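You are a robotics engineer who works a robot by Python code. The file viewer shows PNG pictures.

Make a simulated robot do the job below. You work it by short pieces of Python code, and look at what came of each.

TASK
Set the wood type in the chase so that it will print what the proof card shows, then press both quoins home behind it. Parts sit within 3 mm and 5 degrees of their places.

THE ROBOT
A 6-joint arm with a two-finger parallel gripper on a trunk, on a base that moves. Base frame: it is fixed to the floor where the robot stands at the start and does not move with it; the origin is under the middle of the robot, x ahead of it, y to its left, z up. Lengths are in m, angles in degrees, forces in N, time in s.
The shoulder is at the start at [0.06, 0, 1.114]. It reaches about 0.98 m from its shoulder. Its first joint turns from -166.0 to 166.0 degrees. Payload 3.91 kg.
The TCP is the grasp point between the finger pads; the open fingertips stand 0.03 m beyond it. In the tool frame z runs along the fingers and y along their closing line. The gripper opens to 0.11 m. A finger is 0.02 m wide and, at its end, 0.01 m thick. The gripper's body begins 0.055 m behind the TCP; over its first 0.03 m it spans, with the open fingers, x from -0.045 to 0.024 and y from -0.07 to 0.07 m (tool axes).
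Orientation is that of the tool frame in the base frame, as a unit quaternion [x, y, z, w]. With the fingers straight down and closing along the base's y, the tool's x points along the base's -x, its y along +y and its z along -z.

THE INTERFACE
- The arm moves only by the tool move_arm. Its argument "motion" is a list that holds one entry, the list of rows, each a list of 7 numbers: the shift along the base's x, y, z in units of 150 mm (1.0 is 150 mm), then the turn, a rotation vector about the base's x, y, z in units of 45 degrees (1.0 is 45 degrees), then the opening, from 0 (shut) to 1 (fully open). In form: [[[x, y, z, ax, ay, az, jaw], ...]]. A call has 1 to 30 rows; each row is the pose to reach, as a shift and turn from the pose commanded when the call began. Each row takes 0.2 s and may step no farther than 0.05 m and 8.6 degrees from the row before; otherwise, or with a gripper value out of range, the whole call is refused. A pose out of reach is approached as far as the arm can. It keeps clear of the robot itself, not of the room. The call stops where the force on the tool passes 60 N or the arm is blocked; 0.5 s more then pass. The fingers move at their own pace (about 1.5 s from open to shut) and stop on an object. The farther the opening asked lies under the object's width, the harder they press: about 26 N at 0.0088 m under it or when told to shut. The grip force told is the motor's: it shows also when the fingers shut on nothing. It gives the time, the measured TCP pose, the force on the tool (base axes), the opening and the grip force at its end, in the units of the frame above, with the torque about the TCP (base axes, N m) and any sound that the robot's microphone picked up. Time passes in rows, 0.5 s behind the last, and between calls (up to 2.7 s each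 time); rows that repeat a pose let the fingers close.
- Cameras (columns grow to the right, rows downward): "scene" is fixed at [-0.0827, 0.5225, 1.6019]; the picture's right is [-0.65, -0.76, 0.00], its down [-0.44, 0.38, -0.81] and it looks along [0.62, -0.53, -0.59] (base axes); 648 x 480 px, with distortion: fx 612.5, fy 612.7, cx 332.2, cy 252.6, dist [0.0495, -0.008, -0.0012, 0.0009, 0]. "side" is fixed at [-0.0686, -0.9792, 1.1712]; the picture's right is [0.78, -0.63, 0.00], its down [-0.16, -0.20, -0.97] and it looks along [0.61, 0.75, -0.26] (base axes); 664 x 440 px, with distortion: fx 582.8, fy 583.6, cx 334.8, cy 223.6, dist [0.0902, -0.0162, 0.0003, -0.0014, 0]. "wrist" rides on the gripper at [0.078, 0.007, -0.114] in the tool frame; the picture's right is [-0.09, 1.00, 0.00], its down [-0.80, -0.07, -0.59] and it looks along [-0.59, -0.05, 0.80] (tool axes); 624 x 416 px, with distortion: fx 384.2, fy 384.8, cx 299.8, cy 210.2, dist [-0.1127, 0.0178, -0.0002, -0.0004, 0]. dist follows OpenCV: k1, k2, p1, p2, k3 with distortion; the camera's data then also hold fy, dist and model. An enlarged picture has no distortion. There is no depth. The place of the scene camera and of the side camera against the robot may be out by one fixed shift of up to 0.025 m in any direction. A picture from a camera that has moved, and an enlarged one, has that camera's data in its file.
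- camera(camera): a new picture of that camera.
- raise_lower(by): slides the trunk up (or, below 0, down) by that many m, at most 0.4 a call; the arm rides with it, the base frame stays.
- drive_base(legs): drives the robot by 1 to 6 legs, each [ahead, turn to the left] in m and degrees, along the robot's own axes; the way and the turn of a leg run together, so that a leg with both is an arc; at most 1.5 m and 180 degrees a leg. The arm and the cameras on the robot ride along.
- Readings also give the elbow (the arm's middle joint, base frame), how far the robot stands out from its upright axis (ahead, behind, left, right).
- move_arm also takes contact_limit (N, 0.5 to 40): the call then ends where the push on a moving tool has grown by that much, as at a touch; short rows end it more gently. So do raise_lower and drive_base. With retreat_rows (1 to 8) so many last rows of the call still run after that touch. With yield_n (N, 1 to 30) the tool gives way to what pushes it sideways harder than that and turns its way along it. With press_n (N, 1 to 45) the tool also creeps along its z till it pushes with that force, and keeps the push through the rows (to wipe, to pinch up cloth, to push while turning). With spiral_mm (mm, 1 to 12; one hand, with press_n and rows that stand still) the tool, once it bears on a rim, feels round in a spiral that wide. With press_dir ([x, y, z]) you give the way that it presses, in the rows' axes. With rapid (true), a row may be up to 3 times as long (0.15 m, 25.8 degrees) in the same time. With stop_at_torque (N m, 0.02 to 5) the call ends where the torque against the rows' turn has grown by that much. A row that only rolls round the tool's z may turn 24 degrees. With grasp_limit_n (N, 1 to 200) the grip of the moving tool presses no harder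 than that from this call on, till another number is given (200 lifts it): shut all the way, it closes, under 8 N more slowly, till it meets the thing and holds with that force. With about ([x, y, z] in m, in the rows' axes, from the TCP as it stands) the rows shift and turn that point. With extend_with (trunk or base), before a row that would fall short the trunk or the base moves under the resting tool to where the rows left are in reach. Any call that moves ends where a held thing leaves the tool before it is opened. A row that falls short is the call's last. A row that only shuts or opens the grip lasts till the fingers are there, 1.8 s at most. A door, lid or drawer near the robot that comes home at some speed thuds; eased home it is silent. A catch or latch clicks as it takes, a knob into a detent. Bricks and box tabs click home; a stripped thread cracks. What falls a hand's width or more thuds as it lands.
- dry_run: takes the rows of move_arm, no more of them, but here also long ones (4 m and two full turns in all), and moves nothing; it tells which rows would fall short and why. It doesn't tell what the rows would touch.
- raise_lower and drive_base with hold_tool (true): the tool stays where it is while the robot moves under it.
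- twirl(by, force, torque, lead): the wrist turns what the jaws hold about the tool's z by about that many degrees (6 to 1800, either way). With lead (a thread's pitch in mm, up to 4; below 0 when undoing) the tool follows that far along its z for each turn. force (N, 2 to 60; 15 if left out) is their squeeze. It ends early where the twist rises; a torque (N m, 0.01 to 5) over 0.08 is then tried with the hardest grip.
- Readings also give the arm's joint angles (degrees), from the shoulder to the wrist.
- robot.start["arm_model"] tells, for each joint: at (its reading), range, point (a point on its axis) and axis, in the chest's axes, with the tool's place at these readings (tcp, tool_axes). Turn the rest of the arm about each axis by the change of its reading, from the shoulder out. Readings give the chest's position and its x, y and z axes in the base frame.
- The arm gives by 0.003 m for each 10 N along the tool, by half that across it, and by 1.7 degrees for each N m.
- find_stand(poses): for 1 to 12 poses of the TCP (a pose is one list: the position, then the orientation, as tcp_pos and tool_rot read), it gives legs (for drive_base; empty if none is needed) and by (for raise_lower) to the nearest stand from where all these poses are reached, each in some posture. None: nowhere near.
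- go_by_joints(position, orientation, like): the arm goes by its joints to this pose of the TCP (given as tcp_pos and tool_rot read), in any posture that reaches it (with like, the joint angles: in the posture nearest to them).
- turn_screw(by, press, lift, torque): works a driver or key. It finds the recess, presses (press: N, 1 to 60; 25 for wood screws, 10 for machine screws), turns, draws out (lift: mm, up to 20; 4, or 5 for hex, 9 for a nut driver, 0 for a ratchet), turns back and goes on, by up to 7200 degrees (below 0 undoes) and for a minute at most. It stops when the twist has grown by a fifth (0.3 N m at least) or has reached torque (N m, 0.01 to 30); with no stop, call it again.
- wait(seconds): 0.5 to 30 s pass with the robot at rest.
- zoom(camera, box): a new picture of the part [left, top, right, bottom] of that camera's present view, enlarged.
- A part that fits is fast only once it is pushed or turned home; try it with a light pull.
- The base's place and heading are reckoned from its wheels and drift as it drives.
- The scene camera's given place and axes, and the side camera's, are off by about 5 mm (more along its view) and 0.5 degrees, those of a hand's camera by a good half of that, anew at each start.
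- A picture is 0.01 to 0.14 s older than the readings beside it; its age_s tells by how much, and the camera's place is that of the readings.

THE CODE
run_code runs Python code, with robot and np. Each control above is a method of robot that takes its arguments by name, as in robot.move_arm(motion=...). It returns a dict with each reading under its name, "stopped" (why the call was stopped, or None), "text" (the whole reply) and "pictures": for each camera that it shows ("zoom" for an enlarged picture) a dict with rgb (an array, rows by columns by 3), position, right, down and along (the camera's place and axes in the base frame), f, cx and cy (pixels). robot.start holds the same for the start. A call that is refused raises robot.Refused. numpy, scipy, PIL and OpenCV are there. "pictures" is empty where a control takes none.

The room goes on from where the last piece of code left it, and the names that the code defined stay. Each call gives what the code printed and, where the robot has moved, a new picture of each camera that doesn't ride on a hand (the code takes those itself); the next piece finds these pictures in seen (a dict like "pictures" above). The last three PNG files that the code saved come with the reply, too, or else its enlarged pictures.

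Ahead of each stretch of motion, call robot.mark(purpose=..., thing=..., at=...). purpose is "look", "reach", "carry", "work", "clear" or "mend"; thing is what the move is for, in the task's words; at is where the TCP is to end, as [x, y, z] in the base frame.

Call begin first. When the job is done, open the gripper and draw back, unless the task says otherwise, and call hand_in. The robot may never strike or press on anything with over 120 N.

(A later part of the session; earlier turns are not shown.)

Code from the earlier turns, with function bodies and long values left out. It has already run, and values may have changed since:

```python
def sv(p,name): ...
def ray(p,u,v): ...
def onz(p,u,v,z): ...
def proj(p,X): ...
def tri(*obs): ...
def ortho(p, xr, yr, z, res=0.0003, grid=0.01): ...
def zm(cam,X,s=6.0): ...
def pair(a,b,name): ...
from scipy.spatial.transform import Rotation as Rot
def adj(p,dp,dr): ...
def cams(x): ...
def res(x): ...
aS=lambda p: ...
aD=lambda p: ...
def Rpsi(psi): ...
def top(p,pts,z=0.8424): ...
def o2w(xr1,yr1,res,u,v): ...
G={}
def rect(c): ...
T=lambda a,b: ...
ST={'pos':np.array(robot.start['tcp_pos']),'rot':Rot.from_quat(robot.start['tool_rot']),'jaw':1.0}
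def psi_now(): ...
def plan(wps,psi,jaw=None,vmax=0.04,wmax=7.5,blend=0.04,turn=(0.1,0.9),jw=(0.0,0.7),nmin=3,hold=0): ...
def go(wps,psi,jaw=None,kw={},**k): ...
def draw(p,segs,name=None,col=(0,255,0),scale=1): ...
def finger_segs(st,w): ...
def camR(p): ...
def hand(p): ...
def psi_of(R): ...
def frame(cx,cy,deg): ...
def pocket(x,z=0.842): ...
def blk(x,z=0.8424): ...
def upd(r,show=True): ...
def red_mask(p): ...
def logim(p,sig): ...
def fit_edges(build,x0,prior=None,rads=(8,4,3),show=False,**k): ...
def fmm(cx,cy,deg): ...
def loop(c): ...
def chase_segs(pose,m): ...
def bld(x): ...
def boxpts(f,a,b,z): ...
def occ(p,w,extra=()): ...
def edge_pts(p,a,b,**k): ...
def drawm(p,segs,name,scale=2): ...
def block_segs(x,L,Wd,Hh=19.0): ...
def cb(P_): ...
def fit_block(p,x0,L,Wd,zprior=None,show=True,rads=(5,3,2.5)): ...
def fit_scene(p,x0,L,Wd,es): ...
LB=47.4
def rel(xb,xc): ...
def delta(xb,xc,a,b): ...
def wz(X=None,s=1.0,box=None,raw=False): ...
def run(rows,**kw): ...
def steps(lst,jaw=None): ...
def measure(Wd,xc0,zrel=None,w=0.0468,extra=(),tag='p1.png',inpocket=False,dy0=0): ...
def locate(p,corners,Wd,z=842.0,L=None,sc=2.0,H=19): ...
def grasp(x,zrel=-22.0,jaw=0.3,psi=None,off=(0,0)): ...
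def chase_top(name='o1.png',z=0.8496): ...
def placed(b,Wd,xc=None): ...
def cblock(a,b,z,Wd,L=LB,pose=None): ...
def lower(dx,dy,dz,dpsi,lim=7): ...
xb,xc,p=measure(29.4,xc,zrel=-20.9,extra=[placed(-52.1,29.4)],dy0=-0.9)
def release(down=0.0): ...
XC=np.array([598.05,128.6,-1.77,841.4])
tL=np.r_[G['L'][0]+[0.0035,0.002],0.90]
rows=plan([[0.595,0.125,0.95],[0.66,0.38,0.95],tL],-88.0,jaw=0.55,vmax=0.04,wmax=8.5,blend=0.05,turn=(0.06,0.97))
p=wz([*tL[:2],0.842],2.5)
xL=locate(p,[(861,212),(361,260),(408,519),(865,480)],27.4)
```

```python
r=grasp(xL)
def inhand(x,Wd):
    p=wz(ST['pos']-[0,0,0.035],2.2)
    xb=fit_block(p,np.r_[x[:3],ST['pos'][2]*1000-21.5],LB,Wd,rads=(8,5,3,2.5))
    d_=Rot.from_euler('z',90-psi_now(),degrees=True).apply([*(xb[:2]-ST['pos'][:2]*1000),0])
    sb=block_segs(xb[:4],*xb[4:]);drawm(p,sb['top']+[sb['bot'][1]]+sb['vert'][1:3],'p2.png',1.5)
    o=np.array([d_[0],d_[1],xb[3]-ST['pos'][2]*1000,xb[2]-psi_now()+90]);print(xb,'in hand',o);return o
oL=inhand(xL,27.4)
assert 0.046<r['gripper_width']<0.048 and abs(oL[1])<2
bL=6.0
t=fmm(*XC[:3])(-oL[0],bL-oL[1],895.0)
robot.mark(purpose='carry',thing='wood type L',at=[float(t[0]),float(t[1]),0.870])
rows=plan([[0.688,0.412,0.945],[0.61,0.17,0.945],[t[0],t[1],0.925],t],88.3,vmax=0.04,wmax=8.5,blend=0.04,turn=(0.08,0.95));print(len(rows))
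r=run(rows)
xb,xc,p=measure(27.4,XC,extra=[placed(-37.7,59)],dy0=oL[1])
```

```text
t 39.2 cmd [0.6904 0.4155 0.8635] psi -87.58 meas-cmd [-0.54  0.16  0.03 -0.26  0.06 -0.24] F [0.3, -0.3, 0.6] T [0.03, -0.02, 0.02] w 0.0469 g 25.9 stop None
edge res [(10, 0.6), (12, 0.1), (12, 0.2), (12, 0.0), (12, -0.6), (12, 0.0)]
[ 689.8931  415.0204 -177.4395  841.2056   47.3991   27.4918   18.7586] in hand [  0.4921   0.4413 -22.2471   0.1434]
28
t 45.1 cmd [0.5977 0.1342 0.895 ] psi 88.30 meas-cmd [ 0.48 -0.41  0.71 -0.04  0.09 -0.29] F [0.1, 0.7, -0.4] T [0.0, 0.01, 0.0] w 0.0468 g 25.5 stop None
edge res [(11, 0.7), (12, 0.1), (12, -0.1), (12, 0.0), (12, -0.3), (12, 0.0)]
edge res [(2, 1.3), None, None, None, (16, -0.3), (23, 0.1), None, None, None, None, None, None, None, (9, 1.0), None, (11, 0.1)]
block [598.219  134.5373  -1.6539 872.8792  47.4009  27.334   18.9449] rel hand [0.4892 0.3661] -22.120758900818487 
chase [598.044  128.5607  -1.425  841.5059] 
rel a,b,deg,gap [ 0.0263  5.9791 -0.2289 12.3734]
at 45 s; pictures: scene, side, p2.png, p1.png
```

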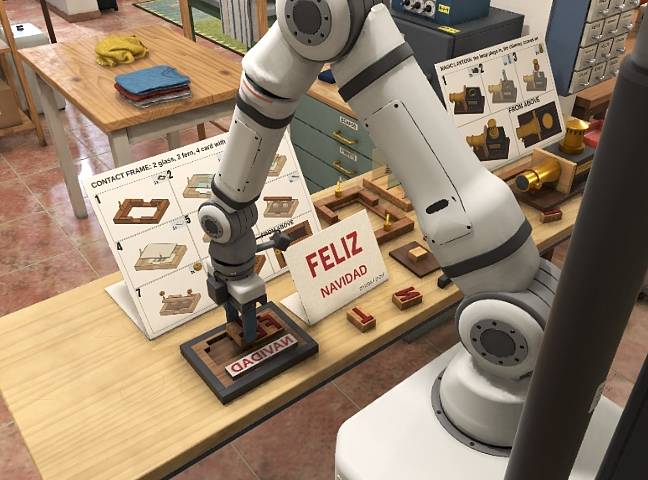

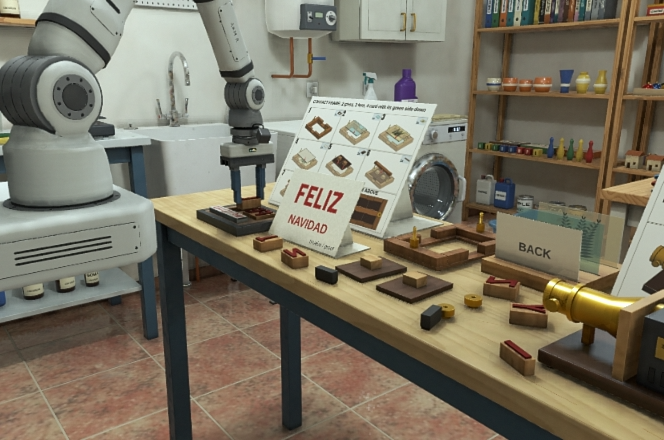

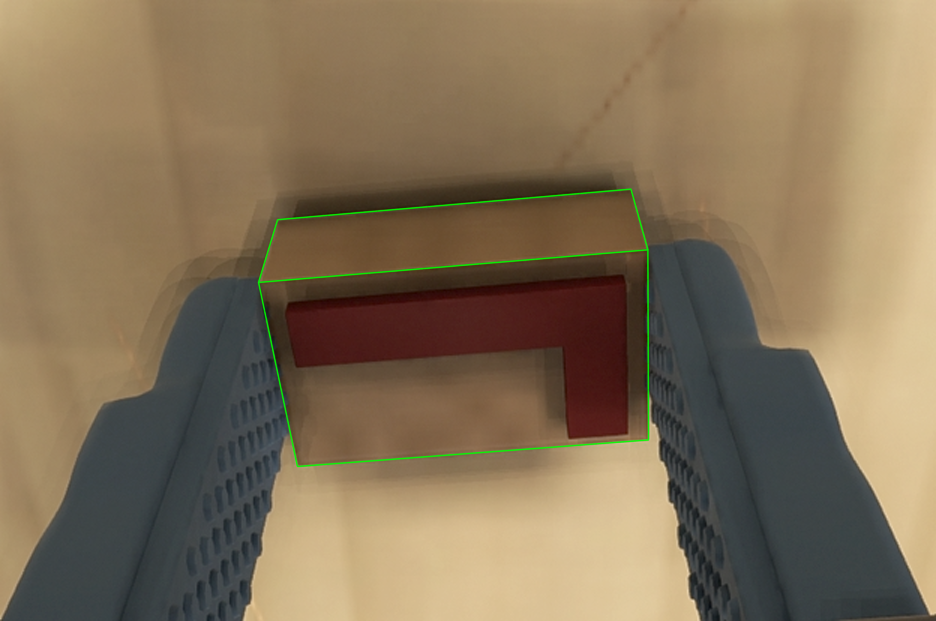

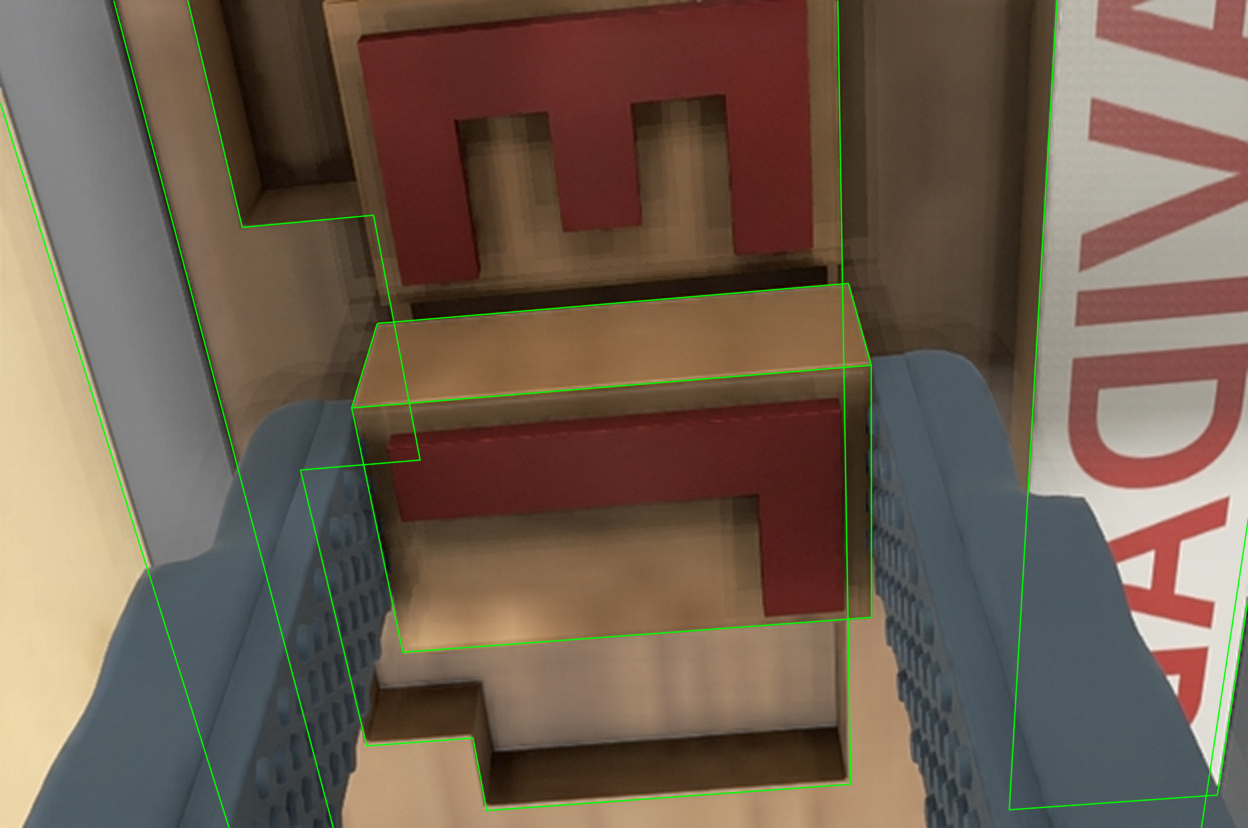

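```python
def tochase(p,u,v,z,xc,sc=2.0):
    P=onz(p,(u+0.5)/sc-0.5,(v+0.5)/sc-0.5,z/1000)*1000;return rel(np.array([P[0],P[1],0,0]),xc)[:2]
e1,e2=tochase(p,382,304,xc[3]+7.6,xc),tochase(p,840,264,xc[3]+7.6,xc);print(e1,e2)
edge=(e1[1]+e2[1])/2;rr=rel(xb,xc)
db=edge+0.45+27.4/2-rr[1];print('db',db)
assert abs(db)<1.0
r=lower(0.0,max(db,0),rr[3]+11.2,0.15)
xb,xc,p=measure(27.4,xc,zrel=-22.1,extra=[placed(-37.7,59)],dy0=oL[1])
```

```text
[23.739  -7.7756] [-23.4499  -7.6791]
db 0.4435697233359317
t 47.7 cmd [0.5977 0.1346 0.8714] psi 88.45 meas-cmd [ 0.85 -0.03  2.67 -0.01  0.01  0.02] F [0.3, 0.5, -1.3] T [0.0, -0.02, 0.01] w 0.0468 g 26.5 stop None
edge res [(12, 0.8), (12, 0.0), (11, -0.1), (8, 0.1), (5, -1.8), (3, 0.8)]
edge res [None, None, None, None, (21, -0.3), (20, 0.0), None, None, None, None, None, None, None, (11, 0.7), None, (11, 0.1)]
block [598.1331 134.702   -1.5404 849.3307  47.4098  28.132   13.319 ] rel hand [0.4033 0.0872] -22.095969978007474 
chase [597.5424 128.4729  -1.3691 840.9844] 
rel a,b,deg,gap [  0.4418   6.2415  -0.1713 -10.6537]
at 48 s; pictures: scene, side, p1.png
```

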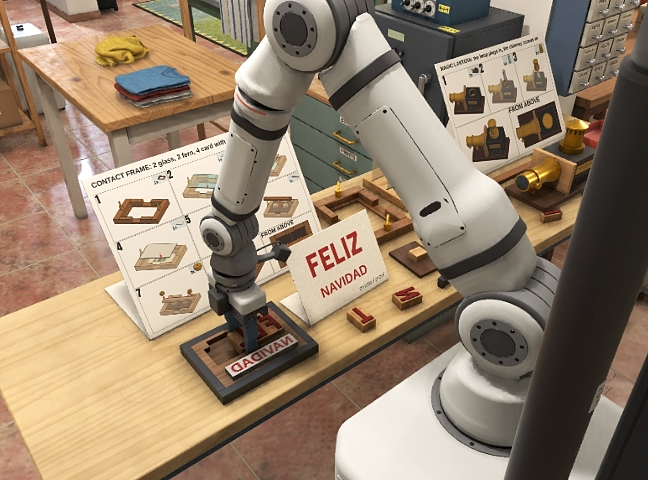

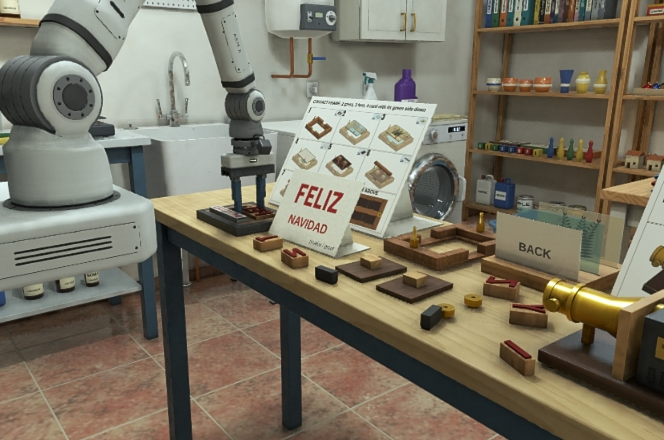

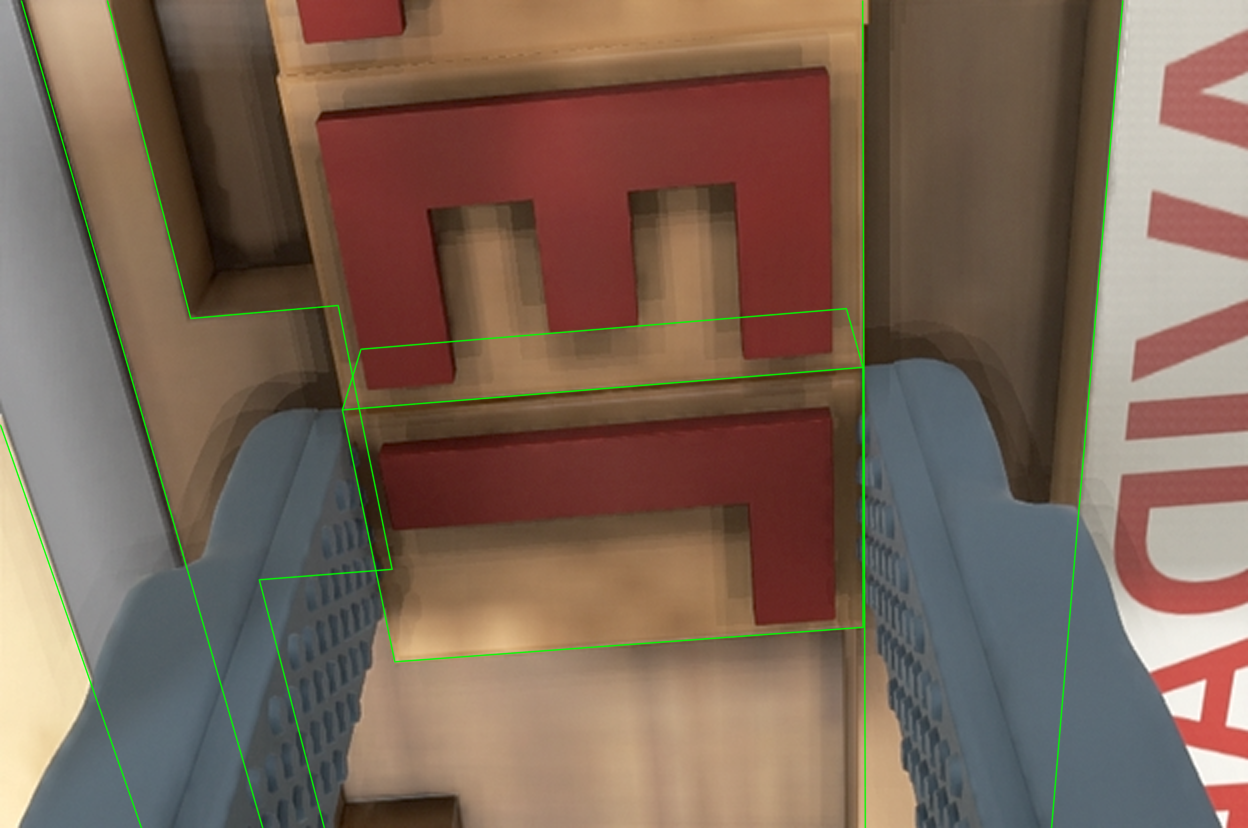

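```python
robot.mark(purpose='clear',thing='wood type L',at=[0.598,0.135,0.895])
r=release(0.5)
tI=np.r_[G['I'][0]+[0.0035,0.0015],0.90]
robot.mark(purpose='reach',thing='wood type I',at=[float(tI[0]),float(tI[1]),0.864])
rows=plan([[0.595,0.13,0.95],[0.53,-0.0,0.965],[tI[0]-0.005,tI[1]+0.005,0.96],tI],-21.5,jaw=0.53,vmax=0.047,blend=0.05,turn=(0.2,0.85));print(len(rows))
r=run(rows)
p=wz([*tI[:2],0.842],2.5);sv(wz(),'w.png')
ps=chase_top()
drawm(p,[],'p1.png')
```

```text
t 49.3 cmd [0.5977 0.1346 0.8954] psi 88.45 meas-cmd [-0.11 -0.78  1.44  0.05  0.12  0.02] F [-0.7, -0.3, -0.7] T [0.03, -0.01, -0.02] w 0.0541 g 0.0 stop None
27
t 55.1 cmd [ 0.4912 -0.6388  0.9   ] psi -21.50 meas-cmd [-0.07 -0.8   0.19 -0.25 -0.02 -0.03] F [0.2, 0.4, 0.9] T [0.03, 0.04, 0.02] w 0.0579 g 0.1 stop None
at 55 s; pictures: scene, side, w.png, o1.png, p1.png
```

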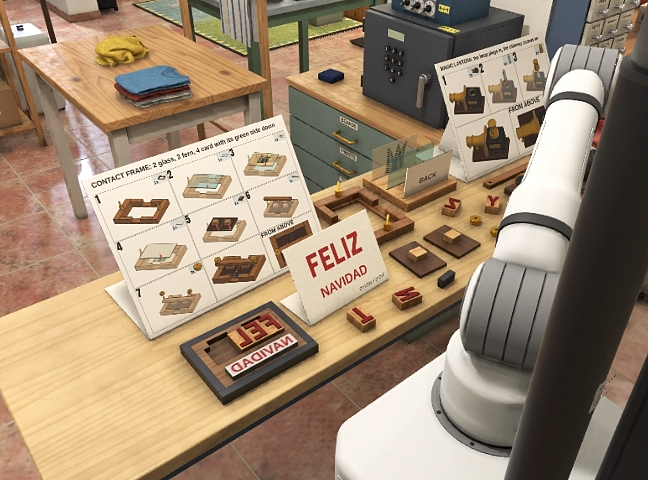

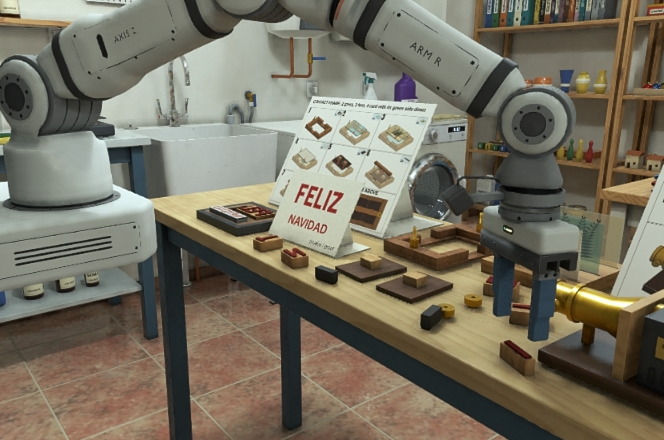

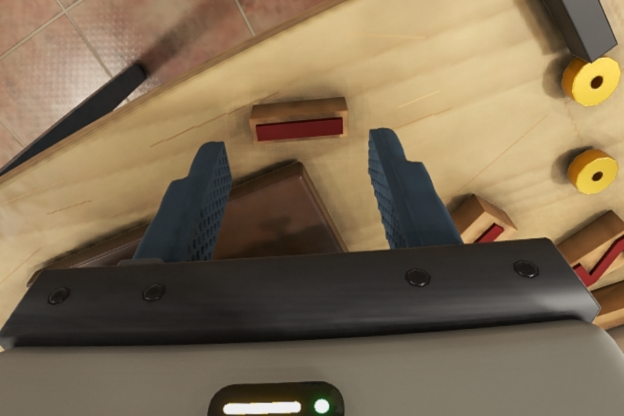

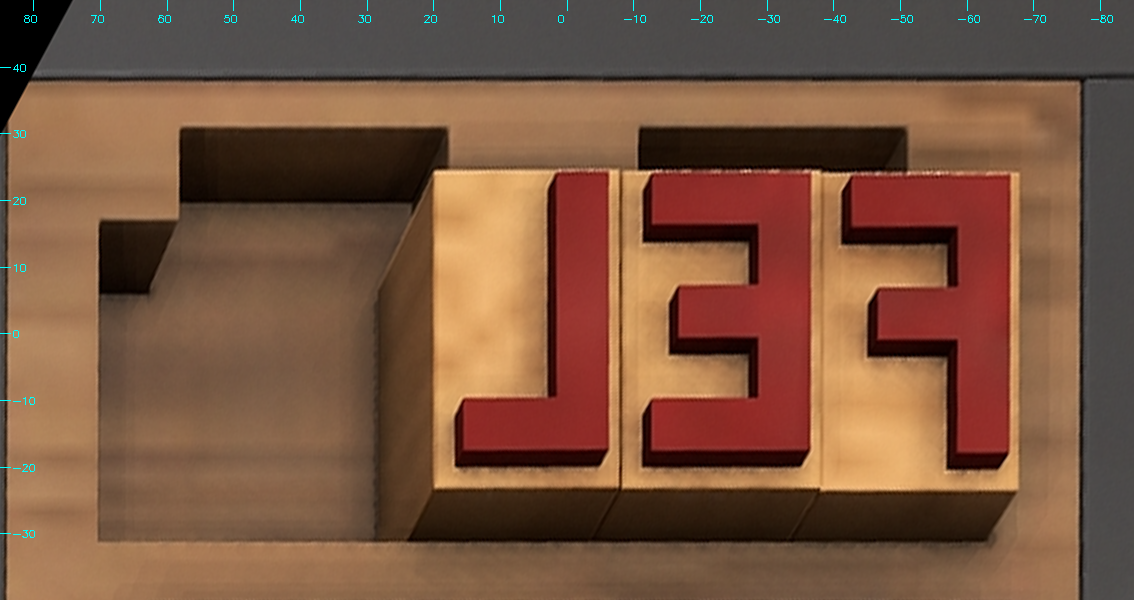

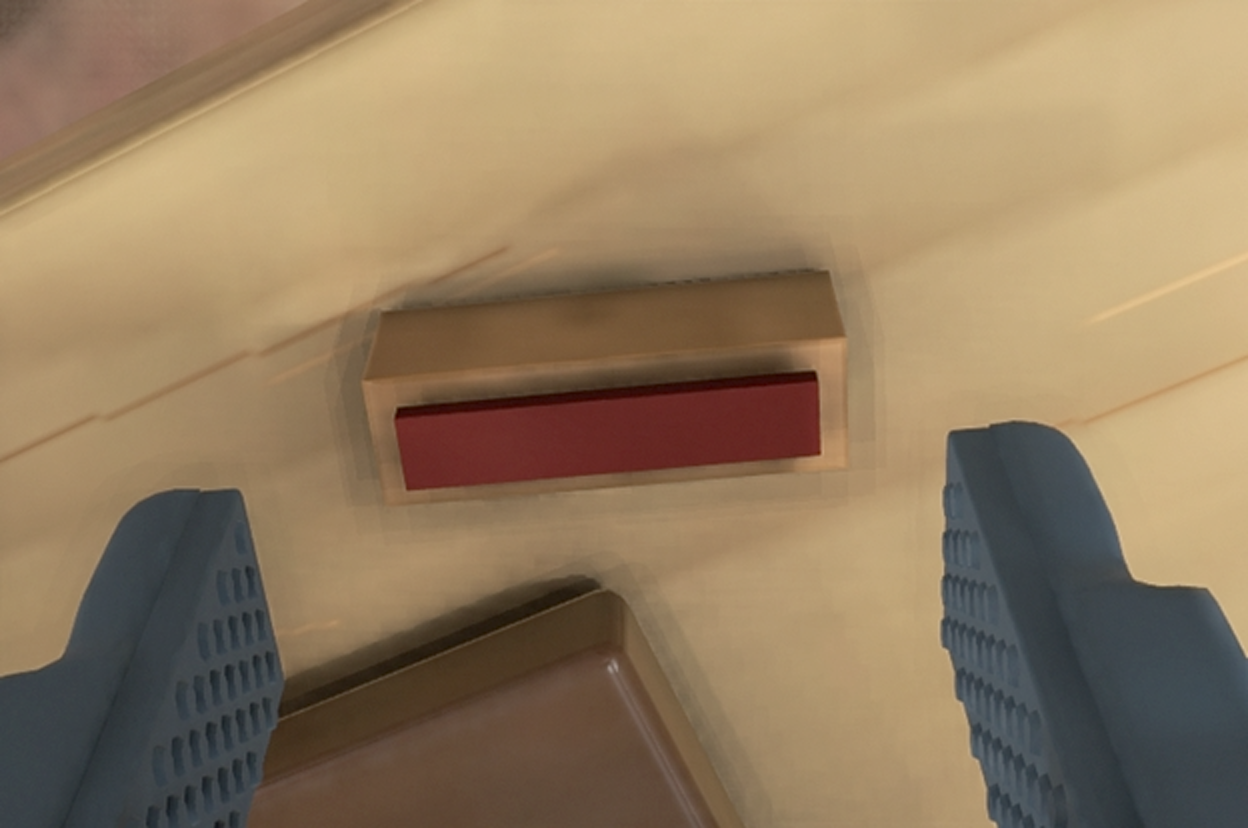

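```python
xI=locate(p,[(846,337),(363,381),(387,504),(847,467)],13.8)
assert abs(xI[2]+111.5)<2 and abs(xI[3]-841.5)<2
xI[3]=(xI[3]+841.3)/2
r=grasp(xI,off=(0,3.6))
oI=inhand(xI,13.8)
```

```text
edge res [(12, 1.5), (12, 0.1), (12, 0.1), (12, -0.0), (12, -0.1), (12, -0.1)]
[ 490.6948 -638.2209 -111.3136  842.    ] -> [ 491.5386 -638.5858 -111.2765  839.8392   47.3984   14.1502   19.6783]
t 56.8 cmd [ 0.4953 -0.6397  0.8626] psi -21.08 meas-cmd [-0.02  0.08  0.9  -0.11  0.01  0.04] F [-0.1, 1.4, 0.8] T [0.04, 0.01, 0.01] w 0.047 g 26.2 stop None
edge res [(11, 0.3), (12, 0.1), (12, -0.1), (12, -0.0), (12, -0.1), (12, 0.0)]
[ 490.7851 -638.4571 -110.815   839.8825   47.399    13.9618   19.2191] in hand [  0.4875  -4.6005 -22.6871   0.2615]
at 57 s; pictures: scene, side, p1.png, p2.png
```

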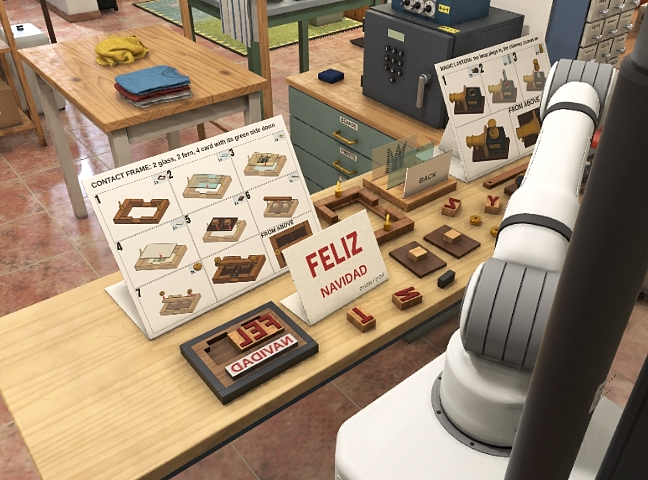

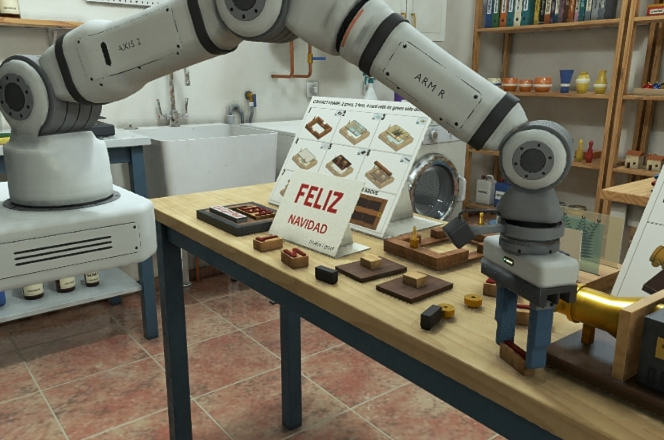

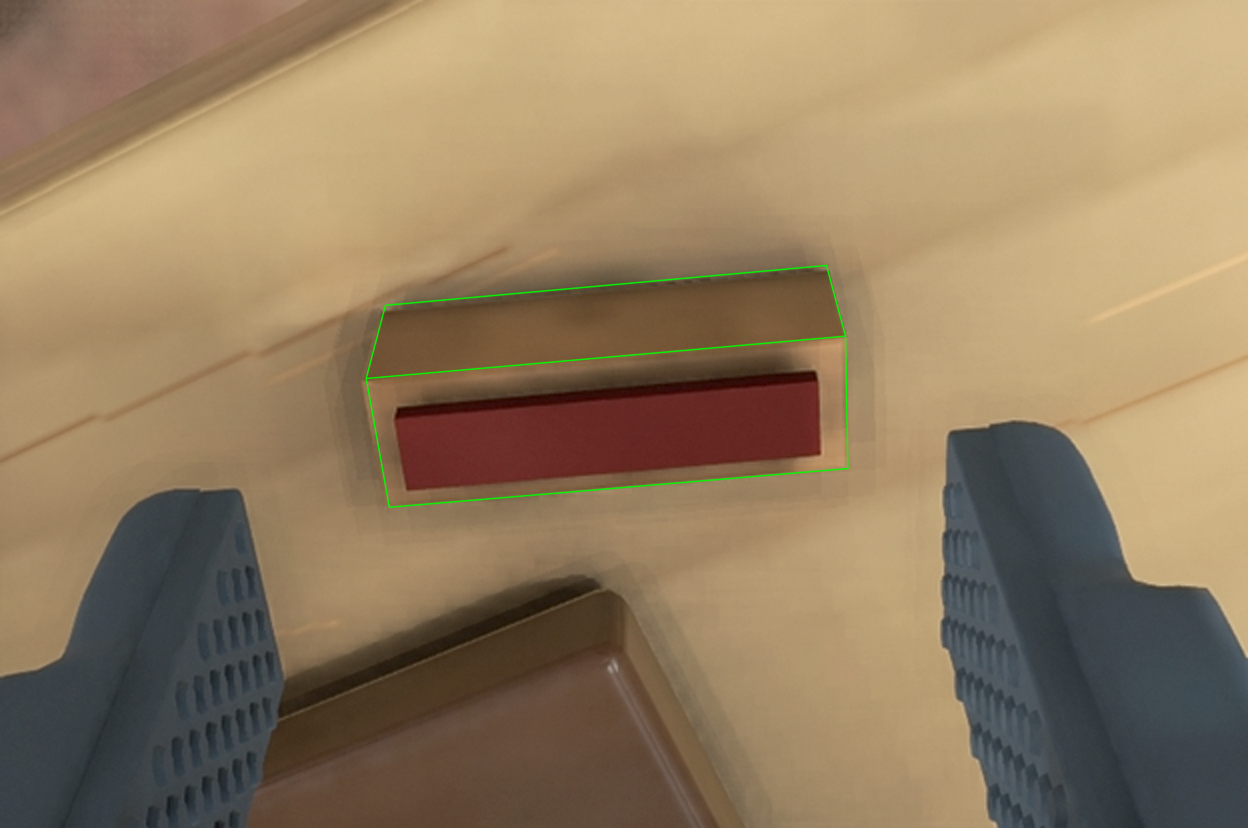

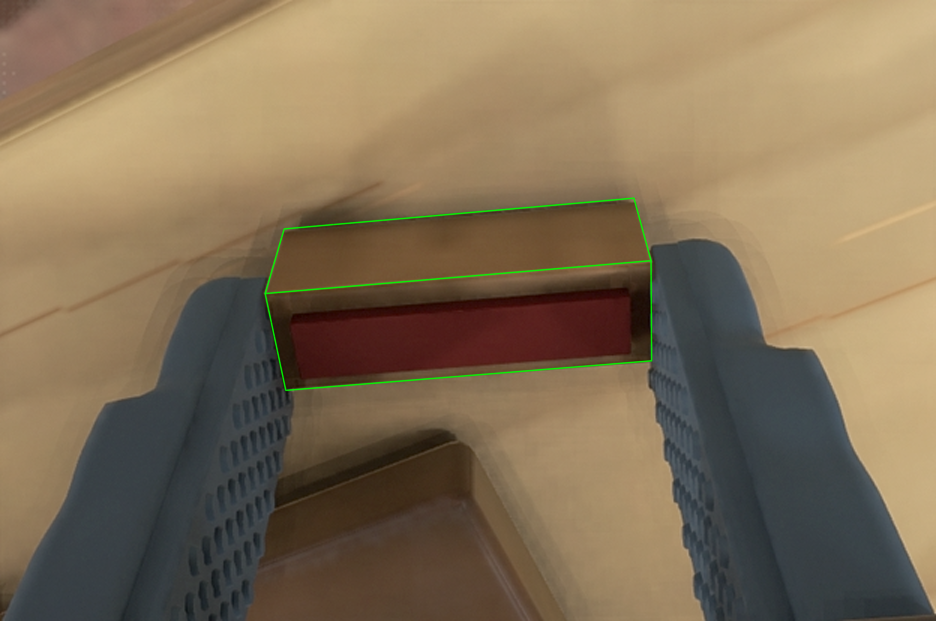

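```python
bI=27.6
t=fmm(*XC[:3])(-oI[0]-0.15,bI-oI[1],895.0)
robot.mark(purpose='carry',thing='wood type I',at=[float(t[0]),float(t[1]),0.872])
rows=plan([[0.493,-0.637,0.955],[0.53,-0.0,0.96],[t[0],t[1],0.945],t],88.35,vmax=0.047,blend=0.05,turn=(0.17,0.85));print(len(rows))
r=run(rows)
xb,xc,p=measure(13.9,XC,extra=[placed(-23.6,87.4)],dy0=oI[1])
```

```text
27
t 62.7 cmd [0.5984 0.1608 0.895 ] psi 88.35 meas-cmd [ 0.97 -0.79  1.87  0.24 -0.07  0.02] F [0.1, 0.1, 0.0] T [0.02, 0.0, -0.02] w 0.0471 g 25.9 stop None
edge res [(12, 0.9), (12, 0.1), (12, 0.1), (12, 0.0), (12, -0.5), (12, -0.1)]
edge res [None, None, None, None, None, None, None, (21, 0.7), (10, -0.7), None, (30, -0.3), (30, 0.5), None, (9, 0.5), None, (11, 2.1)]
block [598.7128 155.655   -1.6641 873.2902  47.4013  13.6001  18.7336] rel hand [ 0.3054 -5.1498] -21.70975341177541 
chase [597.7266 129.3791  -1.8105 840.2871] 
rel a,b,deg,gap [ 0.1555 26.294   0.1464 14.0032]
at 63 s; pictures: scene, side, p1.png
```

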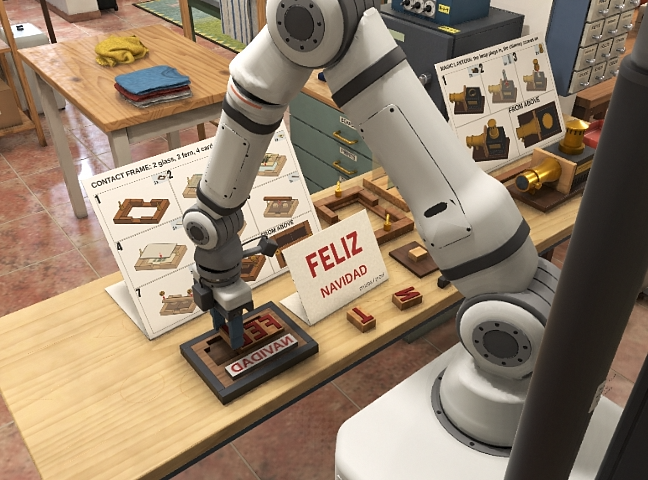

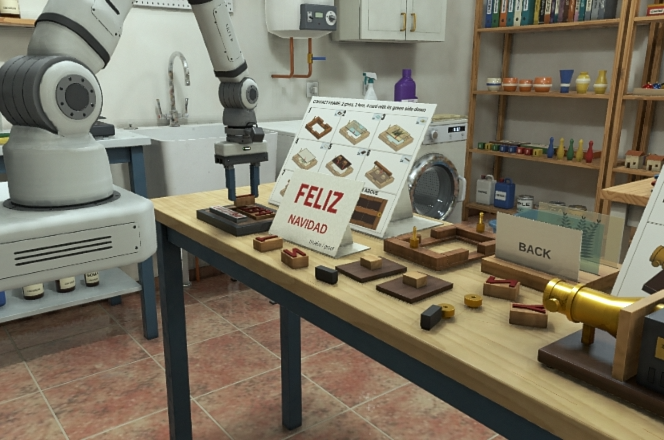

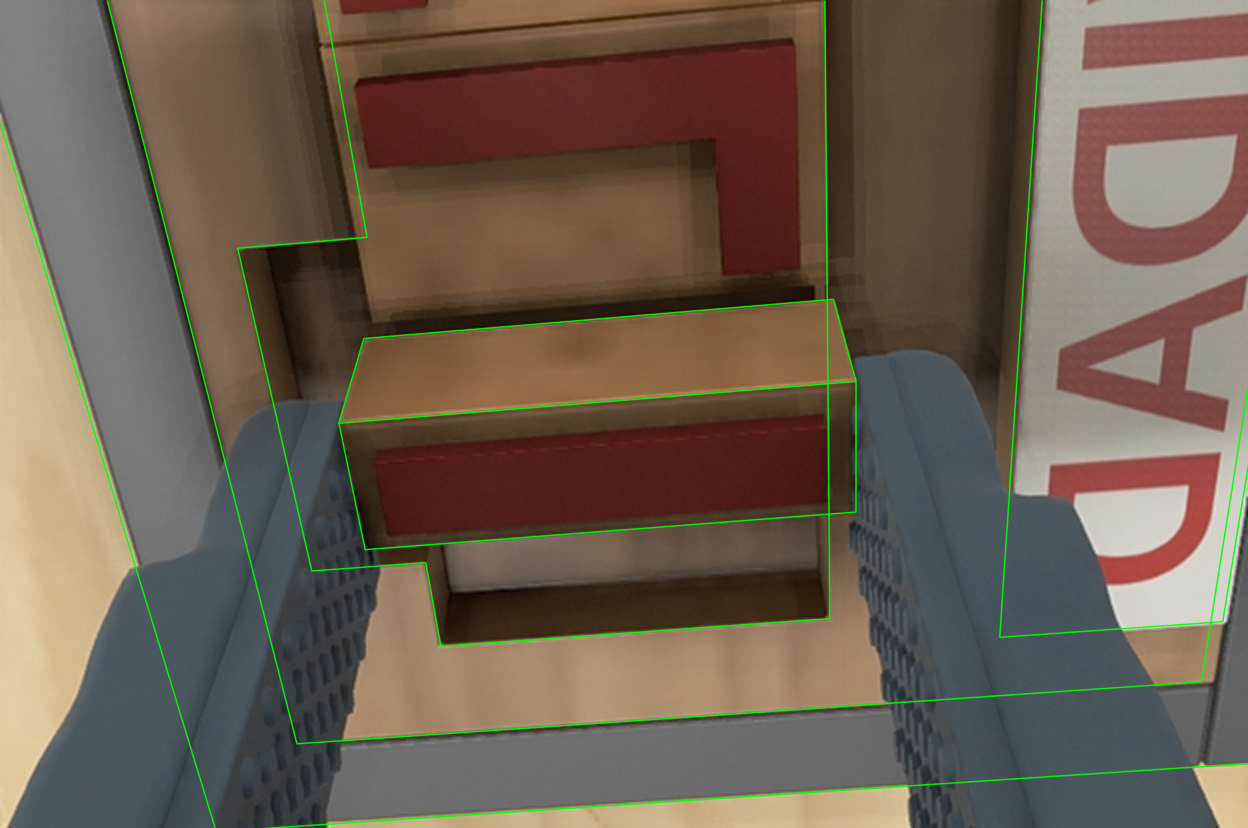

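```python
def chase_fixed(p,z,extra,xb,Wd,w=0.047):
    pm=occ(p,w,[block_segs(xb,LB+1,Wd+1)['pts']]+list(extra))
    return fit_edges(cb([pm]),np.r_[XC[:3],z],prior=lambda x:np.array([(x[3]-z)*50]),rads=(8,6,4,2.5),show=True,n=30)
for z in(840.5,841.3):
    x2=chase_fixed(p,z,[placed(-23.6,87.4)],xb,13.9);print(z,x2,rel(xb,x2),tochase(p,373,322,z+7.6,x2),tochase(p,826,286,z+7.6,x2))
# scene check
ps=aS(zm('scene',[0.595,0.15,0.855],6))
def b_(x):
    s_=cblock(x[0],x[1],x[2],13.8);return [(ps,*e) for e in(s_['top'][3],s_['bot'][3],s_['bot'][0],s_['vert'][0],s_['vert'][3])]
xs=fit_edges(b_,[0,27.0,874],rads=(5,3,2),show=True);print(xs)
s_=cblock(*xs,13.8);draw(ps,s_['top']+s_['bot']+s_['vert']+[cblock(0.3,6.3,849.6,27.4)['top'][3]],'p2.png',scale=2)
```

```text
edge res [None, None, None, None, None, None, None, (21, 0.7), (10, -0.6), None, (30, -0.4), (30, 0.7), None, (9, 0.4), None, (11, 1.6)]
840.5 [597.6713 129.2762  -1.8155 840.4992] [ 0.2053 26.3986  0.1513 13.7911] [23.8955 20.7364] [-23.4552  20.8262]
edge res [None, None, None, None, None, None, None, (21, 1.1), (10, -0.1), None, (30, -0.3), (30, 1.1), None, (9, 1.3), None, (11, 0.3)]
841.3 [597.6079 128.8378  -1.712  841.294 ] [ 0.3032 26.8382  0.0479 12.9963] [23.8288 20.7994] [-23.2863  20.9737]
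edge res [(12, -0.2), (12, 0.3), (12, -0.3), (8, 0.2), (12, -0.0)]
[ -7.7897  30.2697 882.8234]
at 63 s; pictures: p2.png
```

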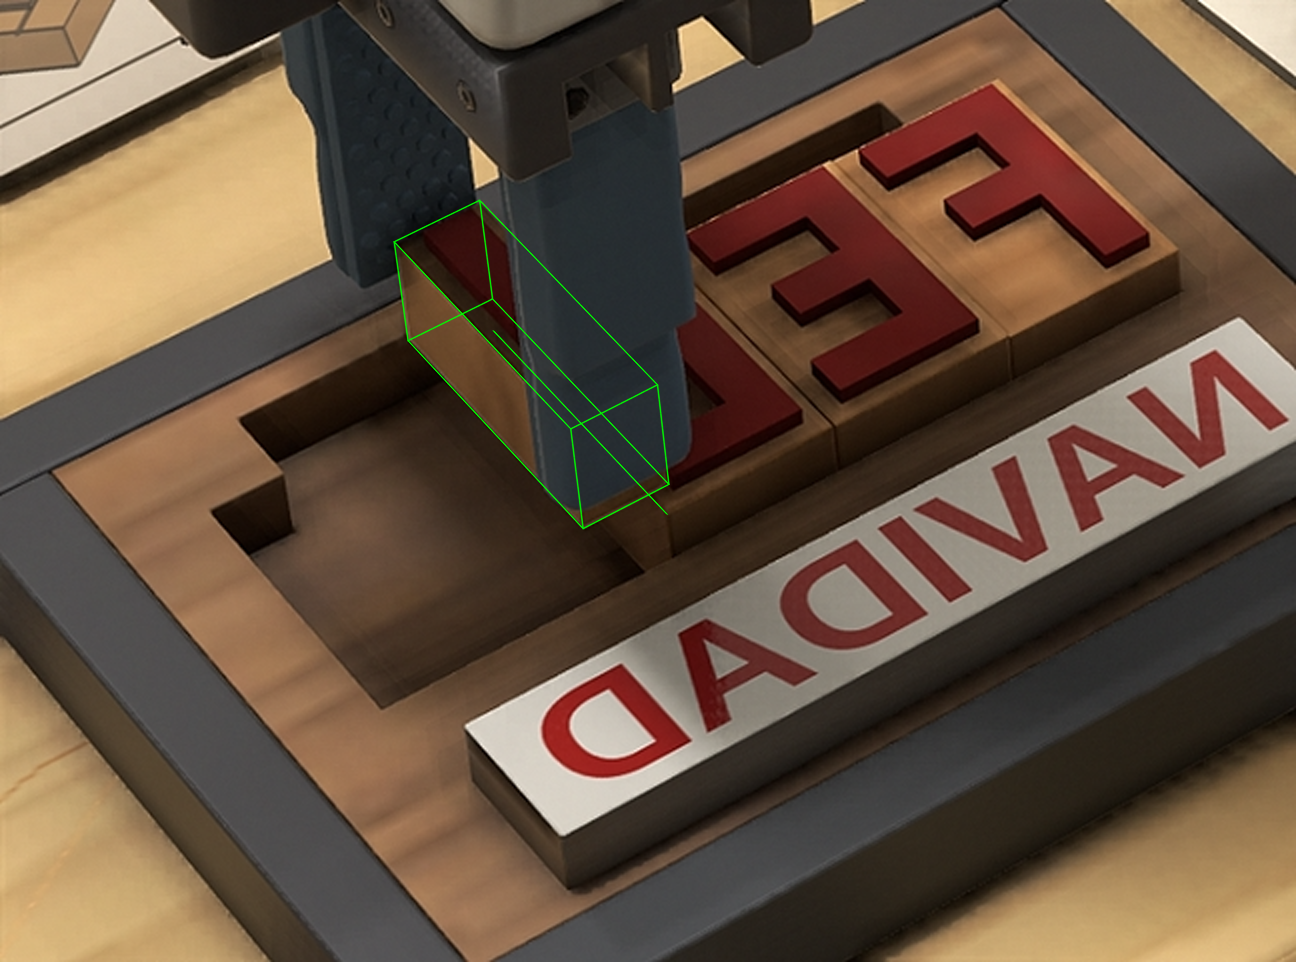

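```python
def lower(dx,dy,dz,dpsi,lim=7):
    zs=list(np.arange(4,dz-2.0,3.8))+[dz-1.5,dz-0.4,dz]
    rows=steps([(dx*0.8,dy*0.8,-0.7,dpsi*0.8),(dx,dy,-1.8,dpsi)]+[(dx,dy,-z,dpsi) for z in zs]+[(dx,dy,-dz,dpsi)]*2)
    return run(rows,contact_limit=lim)
r=lower(-0.15,1.3,24.4,-0.05)
p=wz(ST['pos']-[0,0,0.04],2.2);drawm(p,[],'p1.png')
ps=aS(zm('scene',[0.595,0.15,0.855],6))
s_=cblock(0.1,27.4,849.6,13.8);draw(ps,[s_['top'][3],s_['vert'][0],s_['vert'][3]]+[cblock(0.3,6.3,849.6,27.4)['top'][3]],'p2.png',scale=2)
```

```text
t 65.2 cmd [0.5983 0.1621 0.8706] psi 88.30 meas-cmd [ 0.37  0.04  1.33  0.16 -0.28  0.08] F [-0.2, -0.3, 0.0] T [0.0, -0.01, -0.02] w 0.0471 g 25.3 stop None
at 65 s; pictures: scene, side, p1.png, p2.png
```

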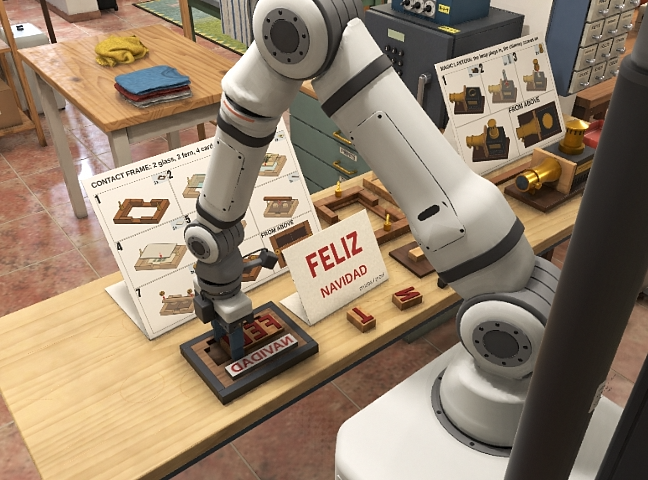

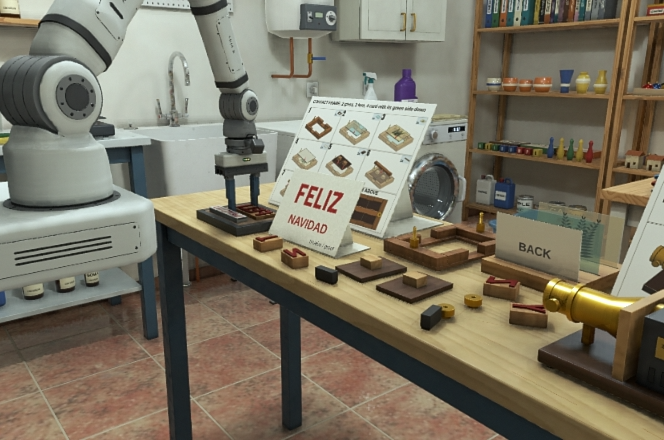

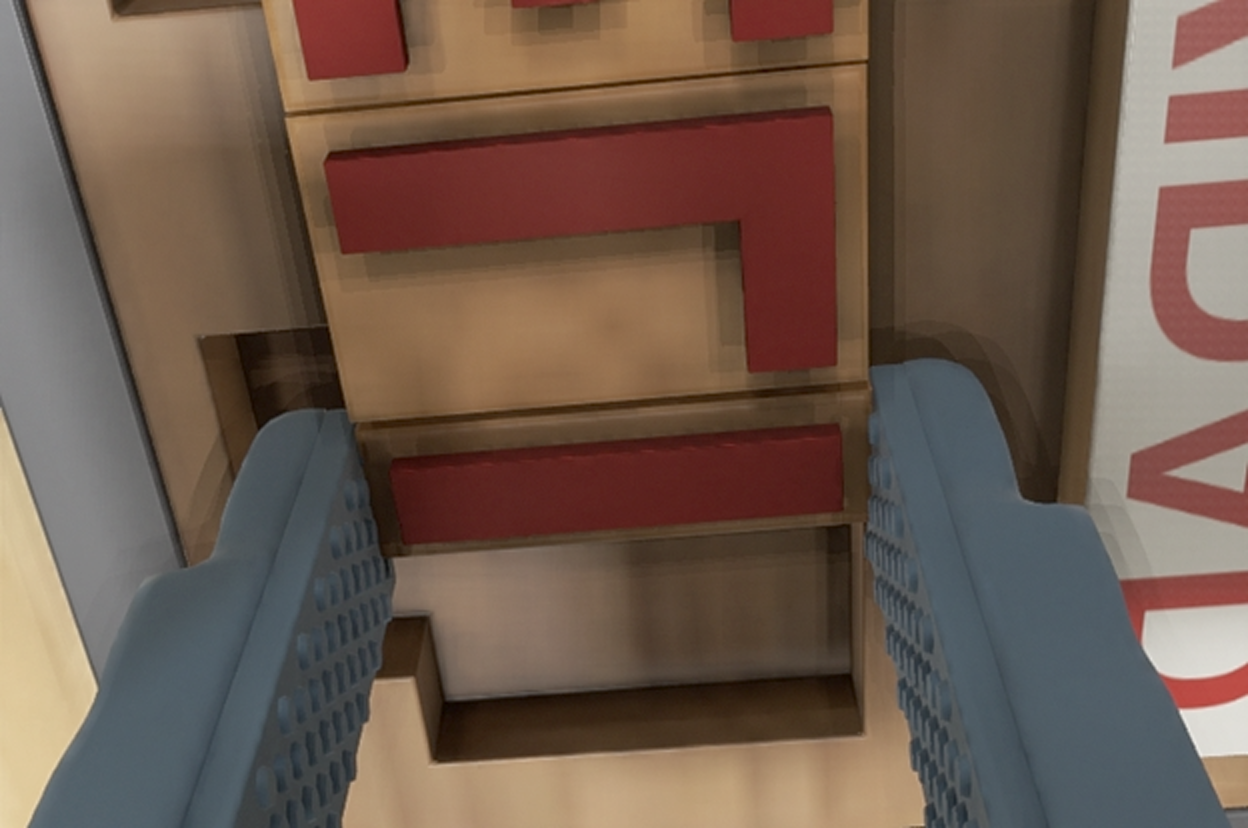

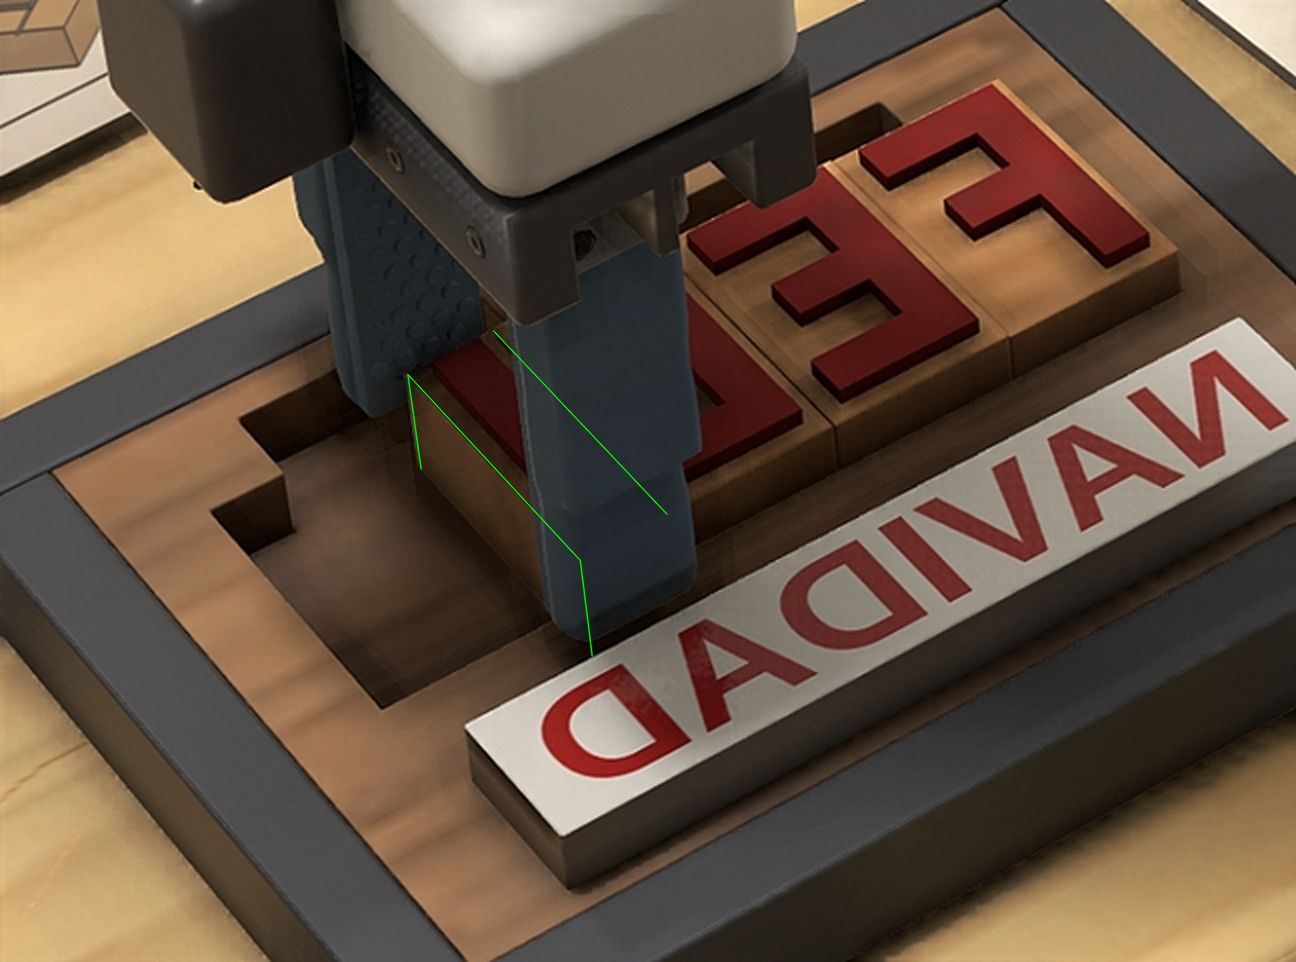

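```python
r=run(steps([(0,-0.6,-0.3,0)]),)
robot.mark(purpose='clear',thing='wood type I',at=[0.598,0.161,0.894])
r=release()
tZ=np.r_[G['Z'][0]+[0.0035,0.0005],0.90]
robot.mark(purpose='reach',thing='wood type Z',at=[float(tZ[0]),float(tZ[1]),0.863])
rows=plan([[0.595,0.155,0.95],[0.535,0.0,0.965],[0.55,-0.26,0.965],[tZ[0]-0.005,tZ[1]+0.005,0.955],tZ],23.0,jaw=0.53,vmax=0.047,blend=0.07,turn=(0.2,0.8));print(len(rows))
r=run(rows)
p=wz([*tZ[:2],0.842],2.5)
ps=chase_top()
gd3=robot.zoom(camera='side',box=[440,150,640,330])['pictures']['zoom'];sv(gd3,'g.png')
drawm(p,[],'p1.png')
```

```text
t 65.7 cmd [0.5983 0.1615 0.8703] psi 88.30 meas-cmd [ 0.22  0.24  1.67  0.21 -0.36  0.04] F [0.8, 0.7, 1.0] T [-0.02, -0.01, -0.01] w 0.0471 g 25.9 stop None
t 67.2 cmd [0.5983 0.1615 0.8943] psi 88.30 meas-cmd [ 0.86 -0.21  0.79 -0.09 -0.06  0.14] F [-0.5, -0.8, 0.3] T [0.01, 0.0, -0.03] w 0.0538 g 0.1 stop None
22
t 72.1 cmd [ 0.6638 -0.4974  0.9   ] psi 23.00 meas-cmd [-0.72 -0.01  0.85  0.08 -0.13  0.18] F [0.5, 0.4, 0.2] T [-0.02, -0.03, 0.0] w 0.0579 g 0.0 stop None
at 72 s; pictures: scene, side, o1.png, g.png, p1.png
```

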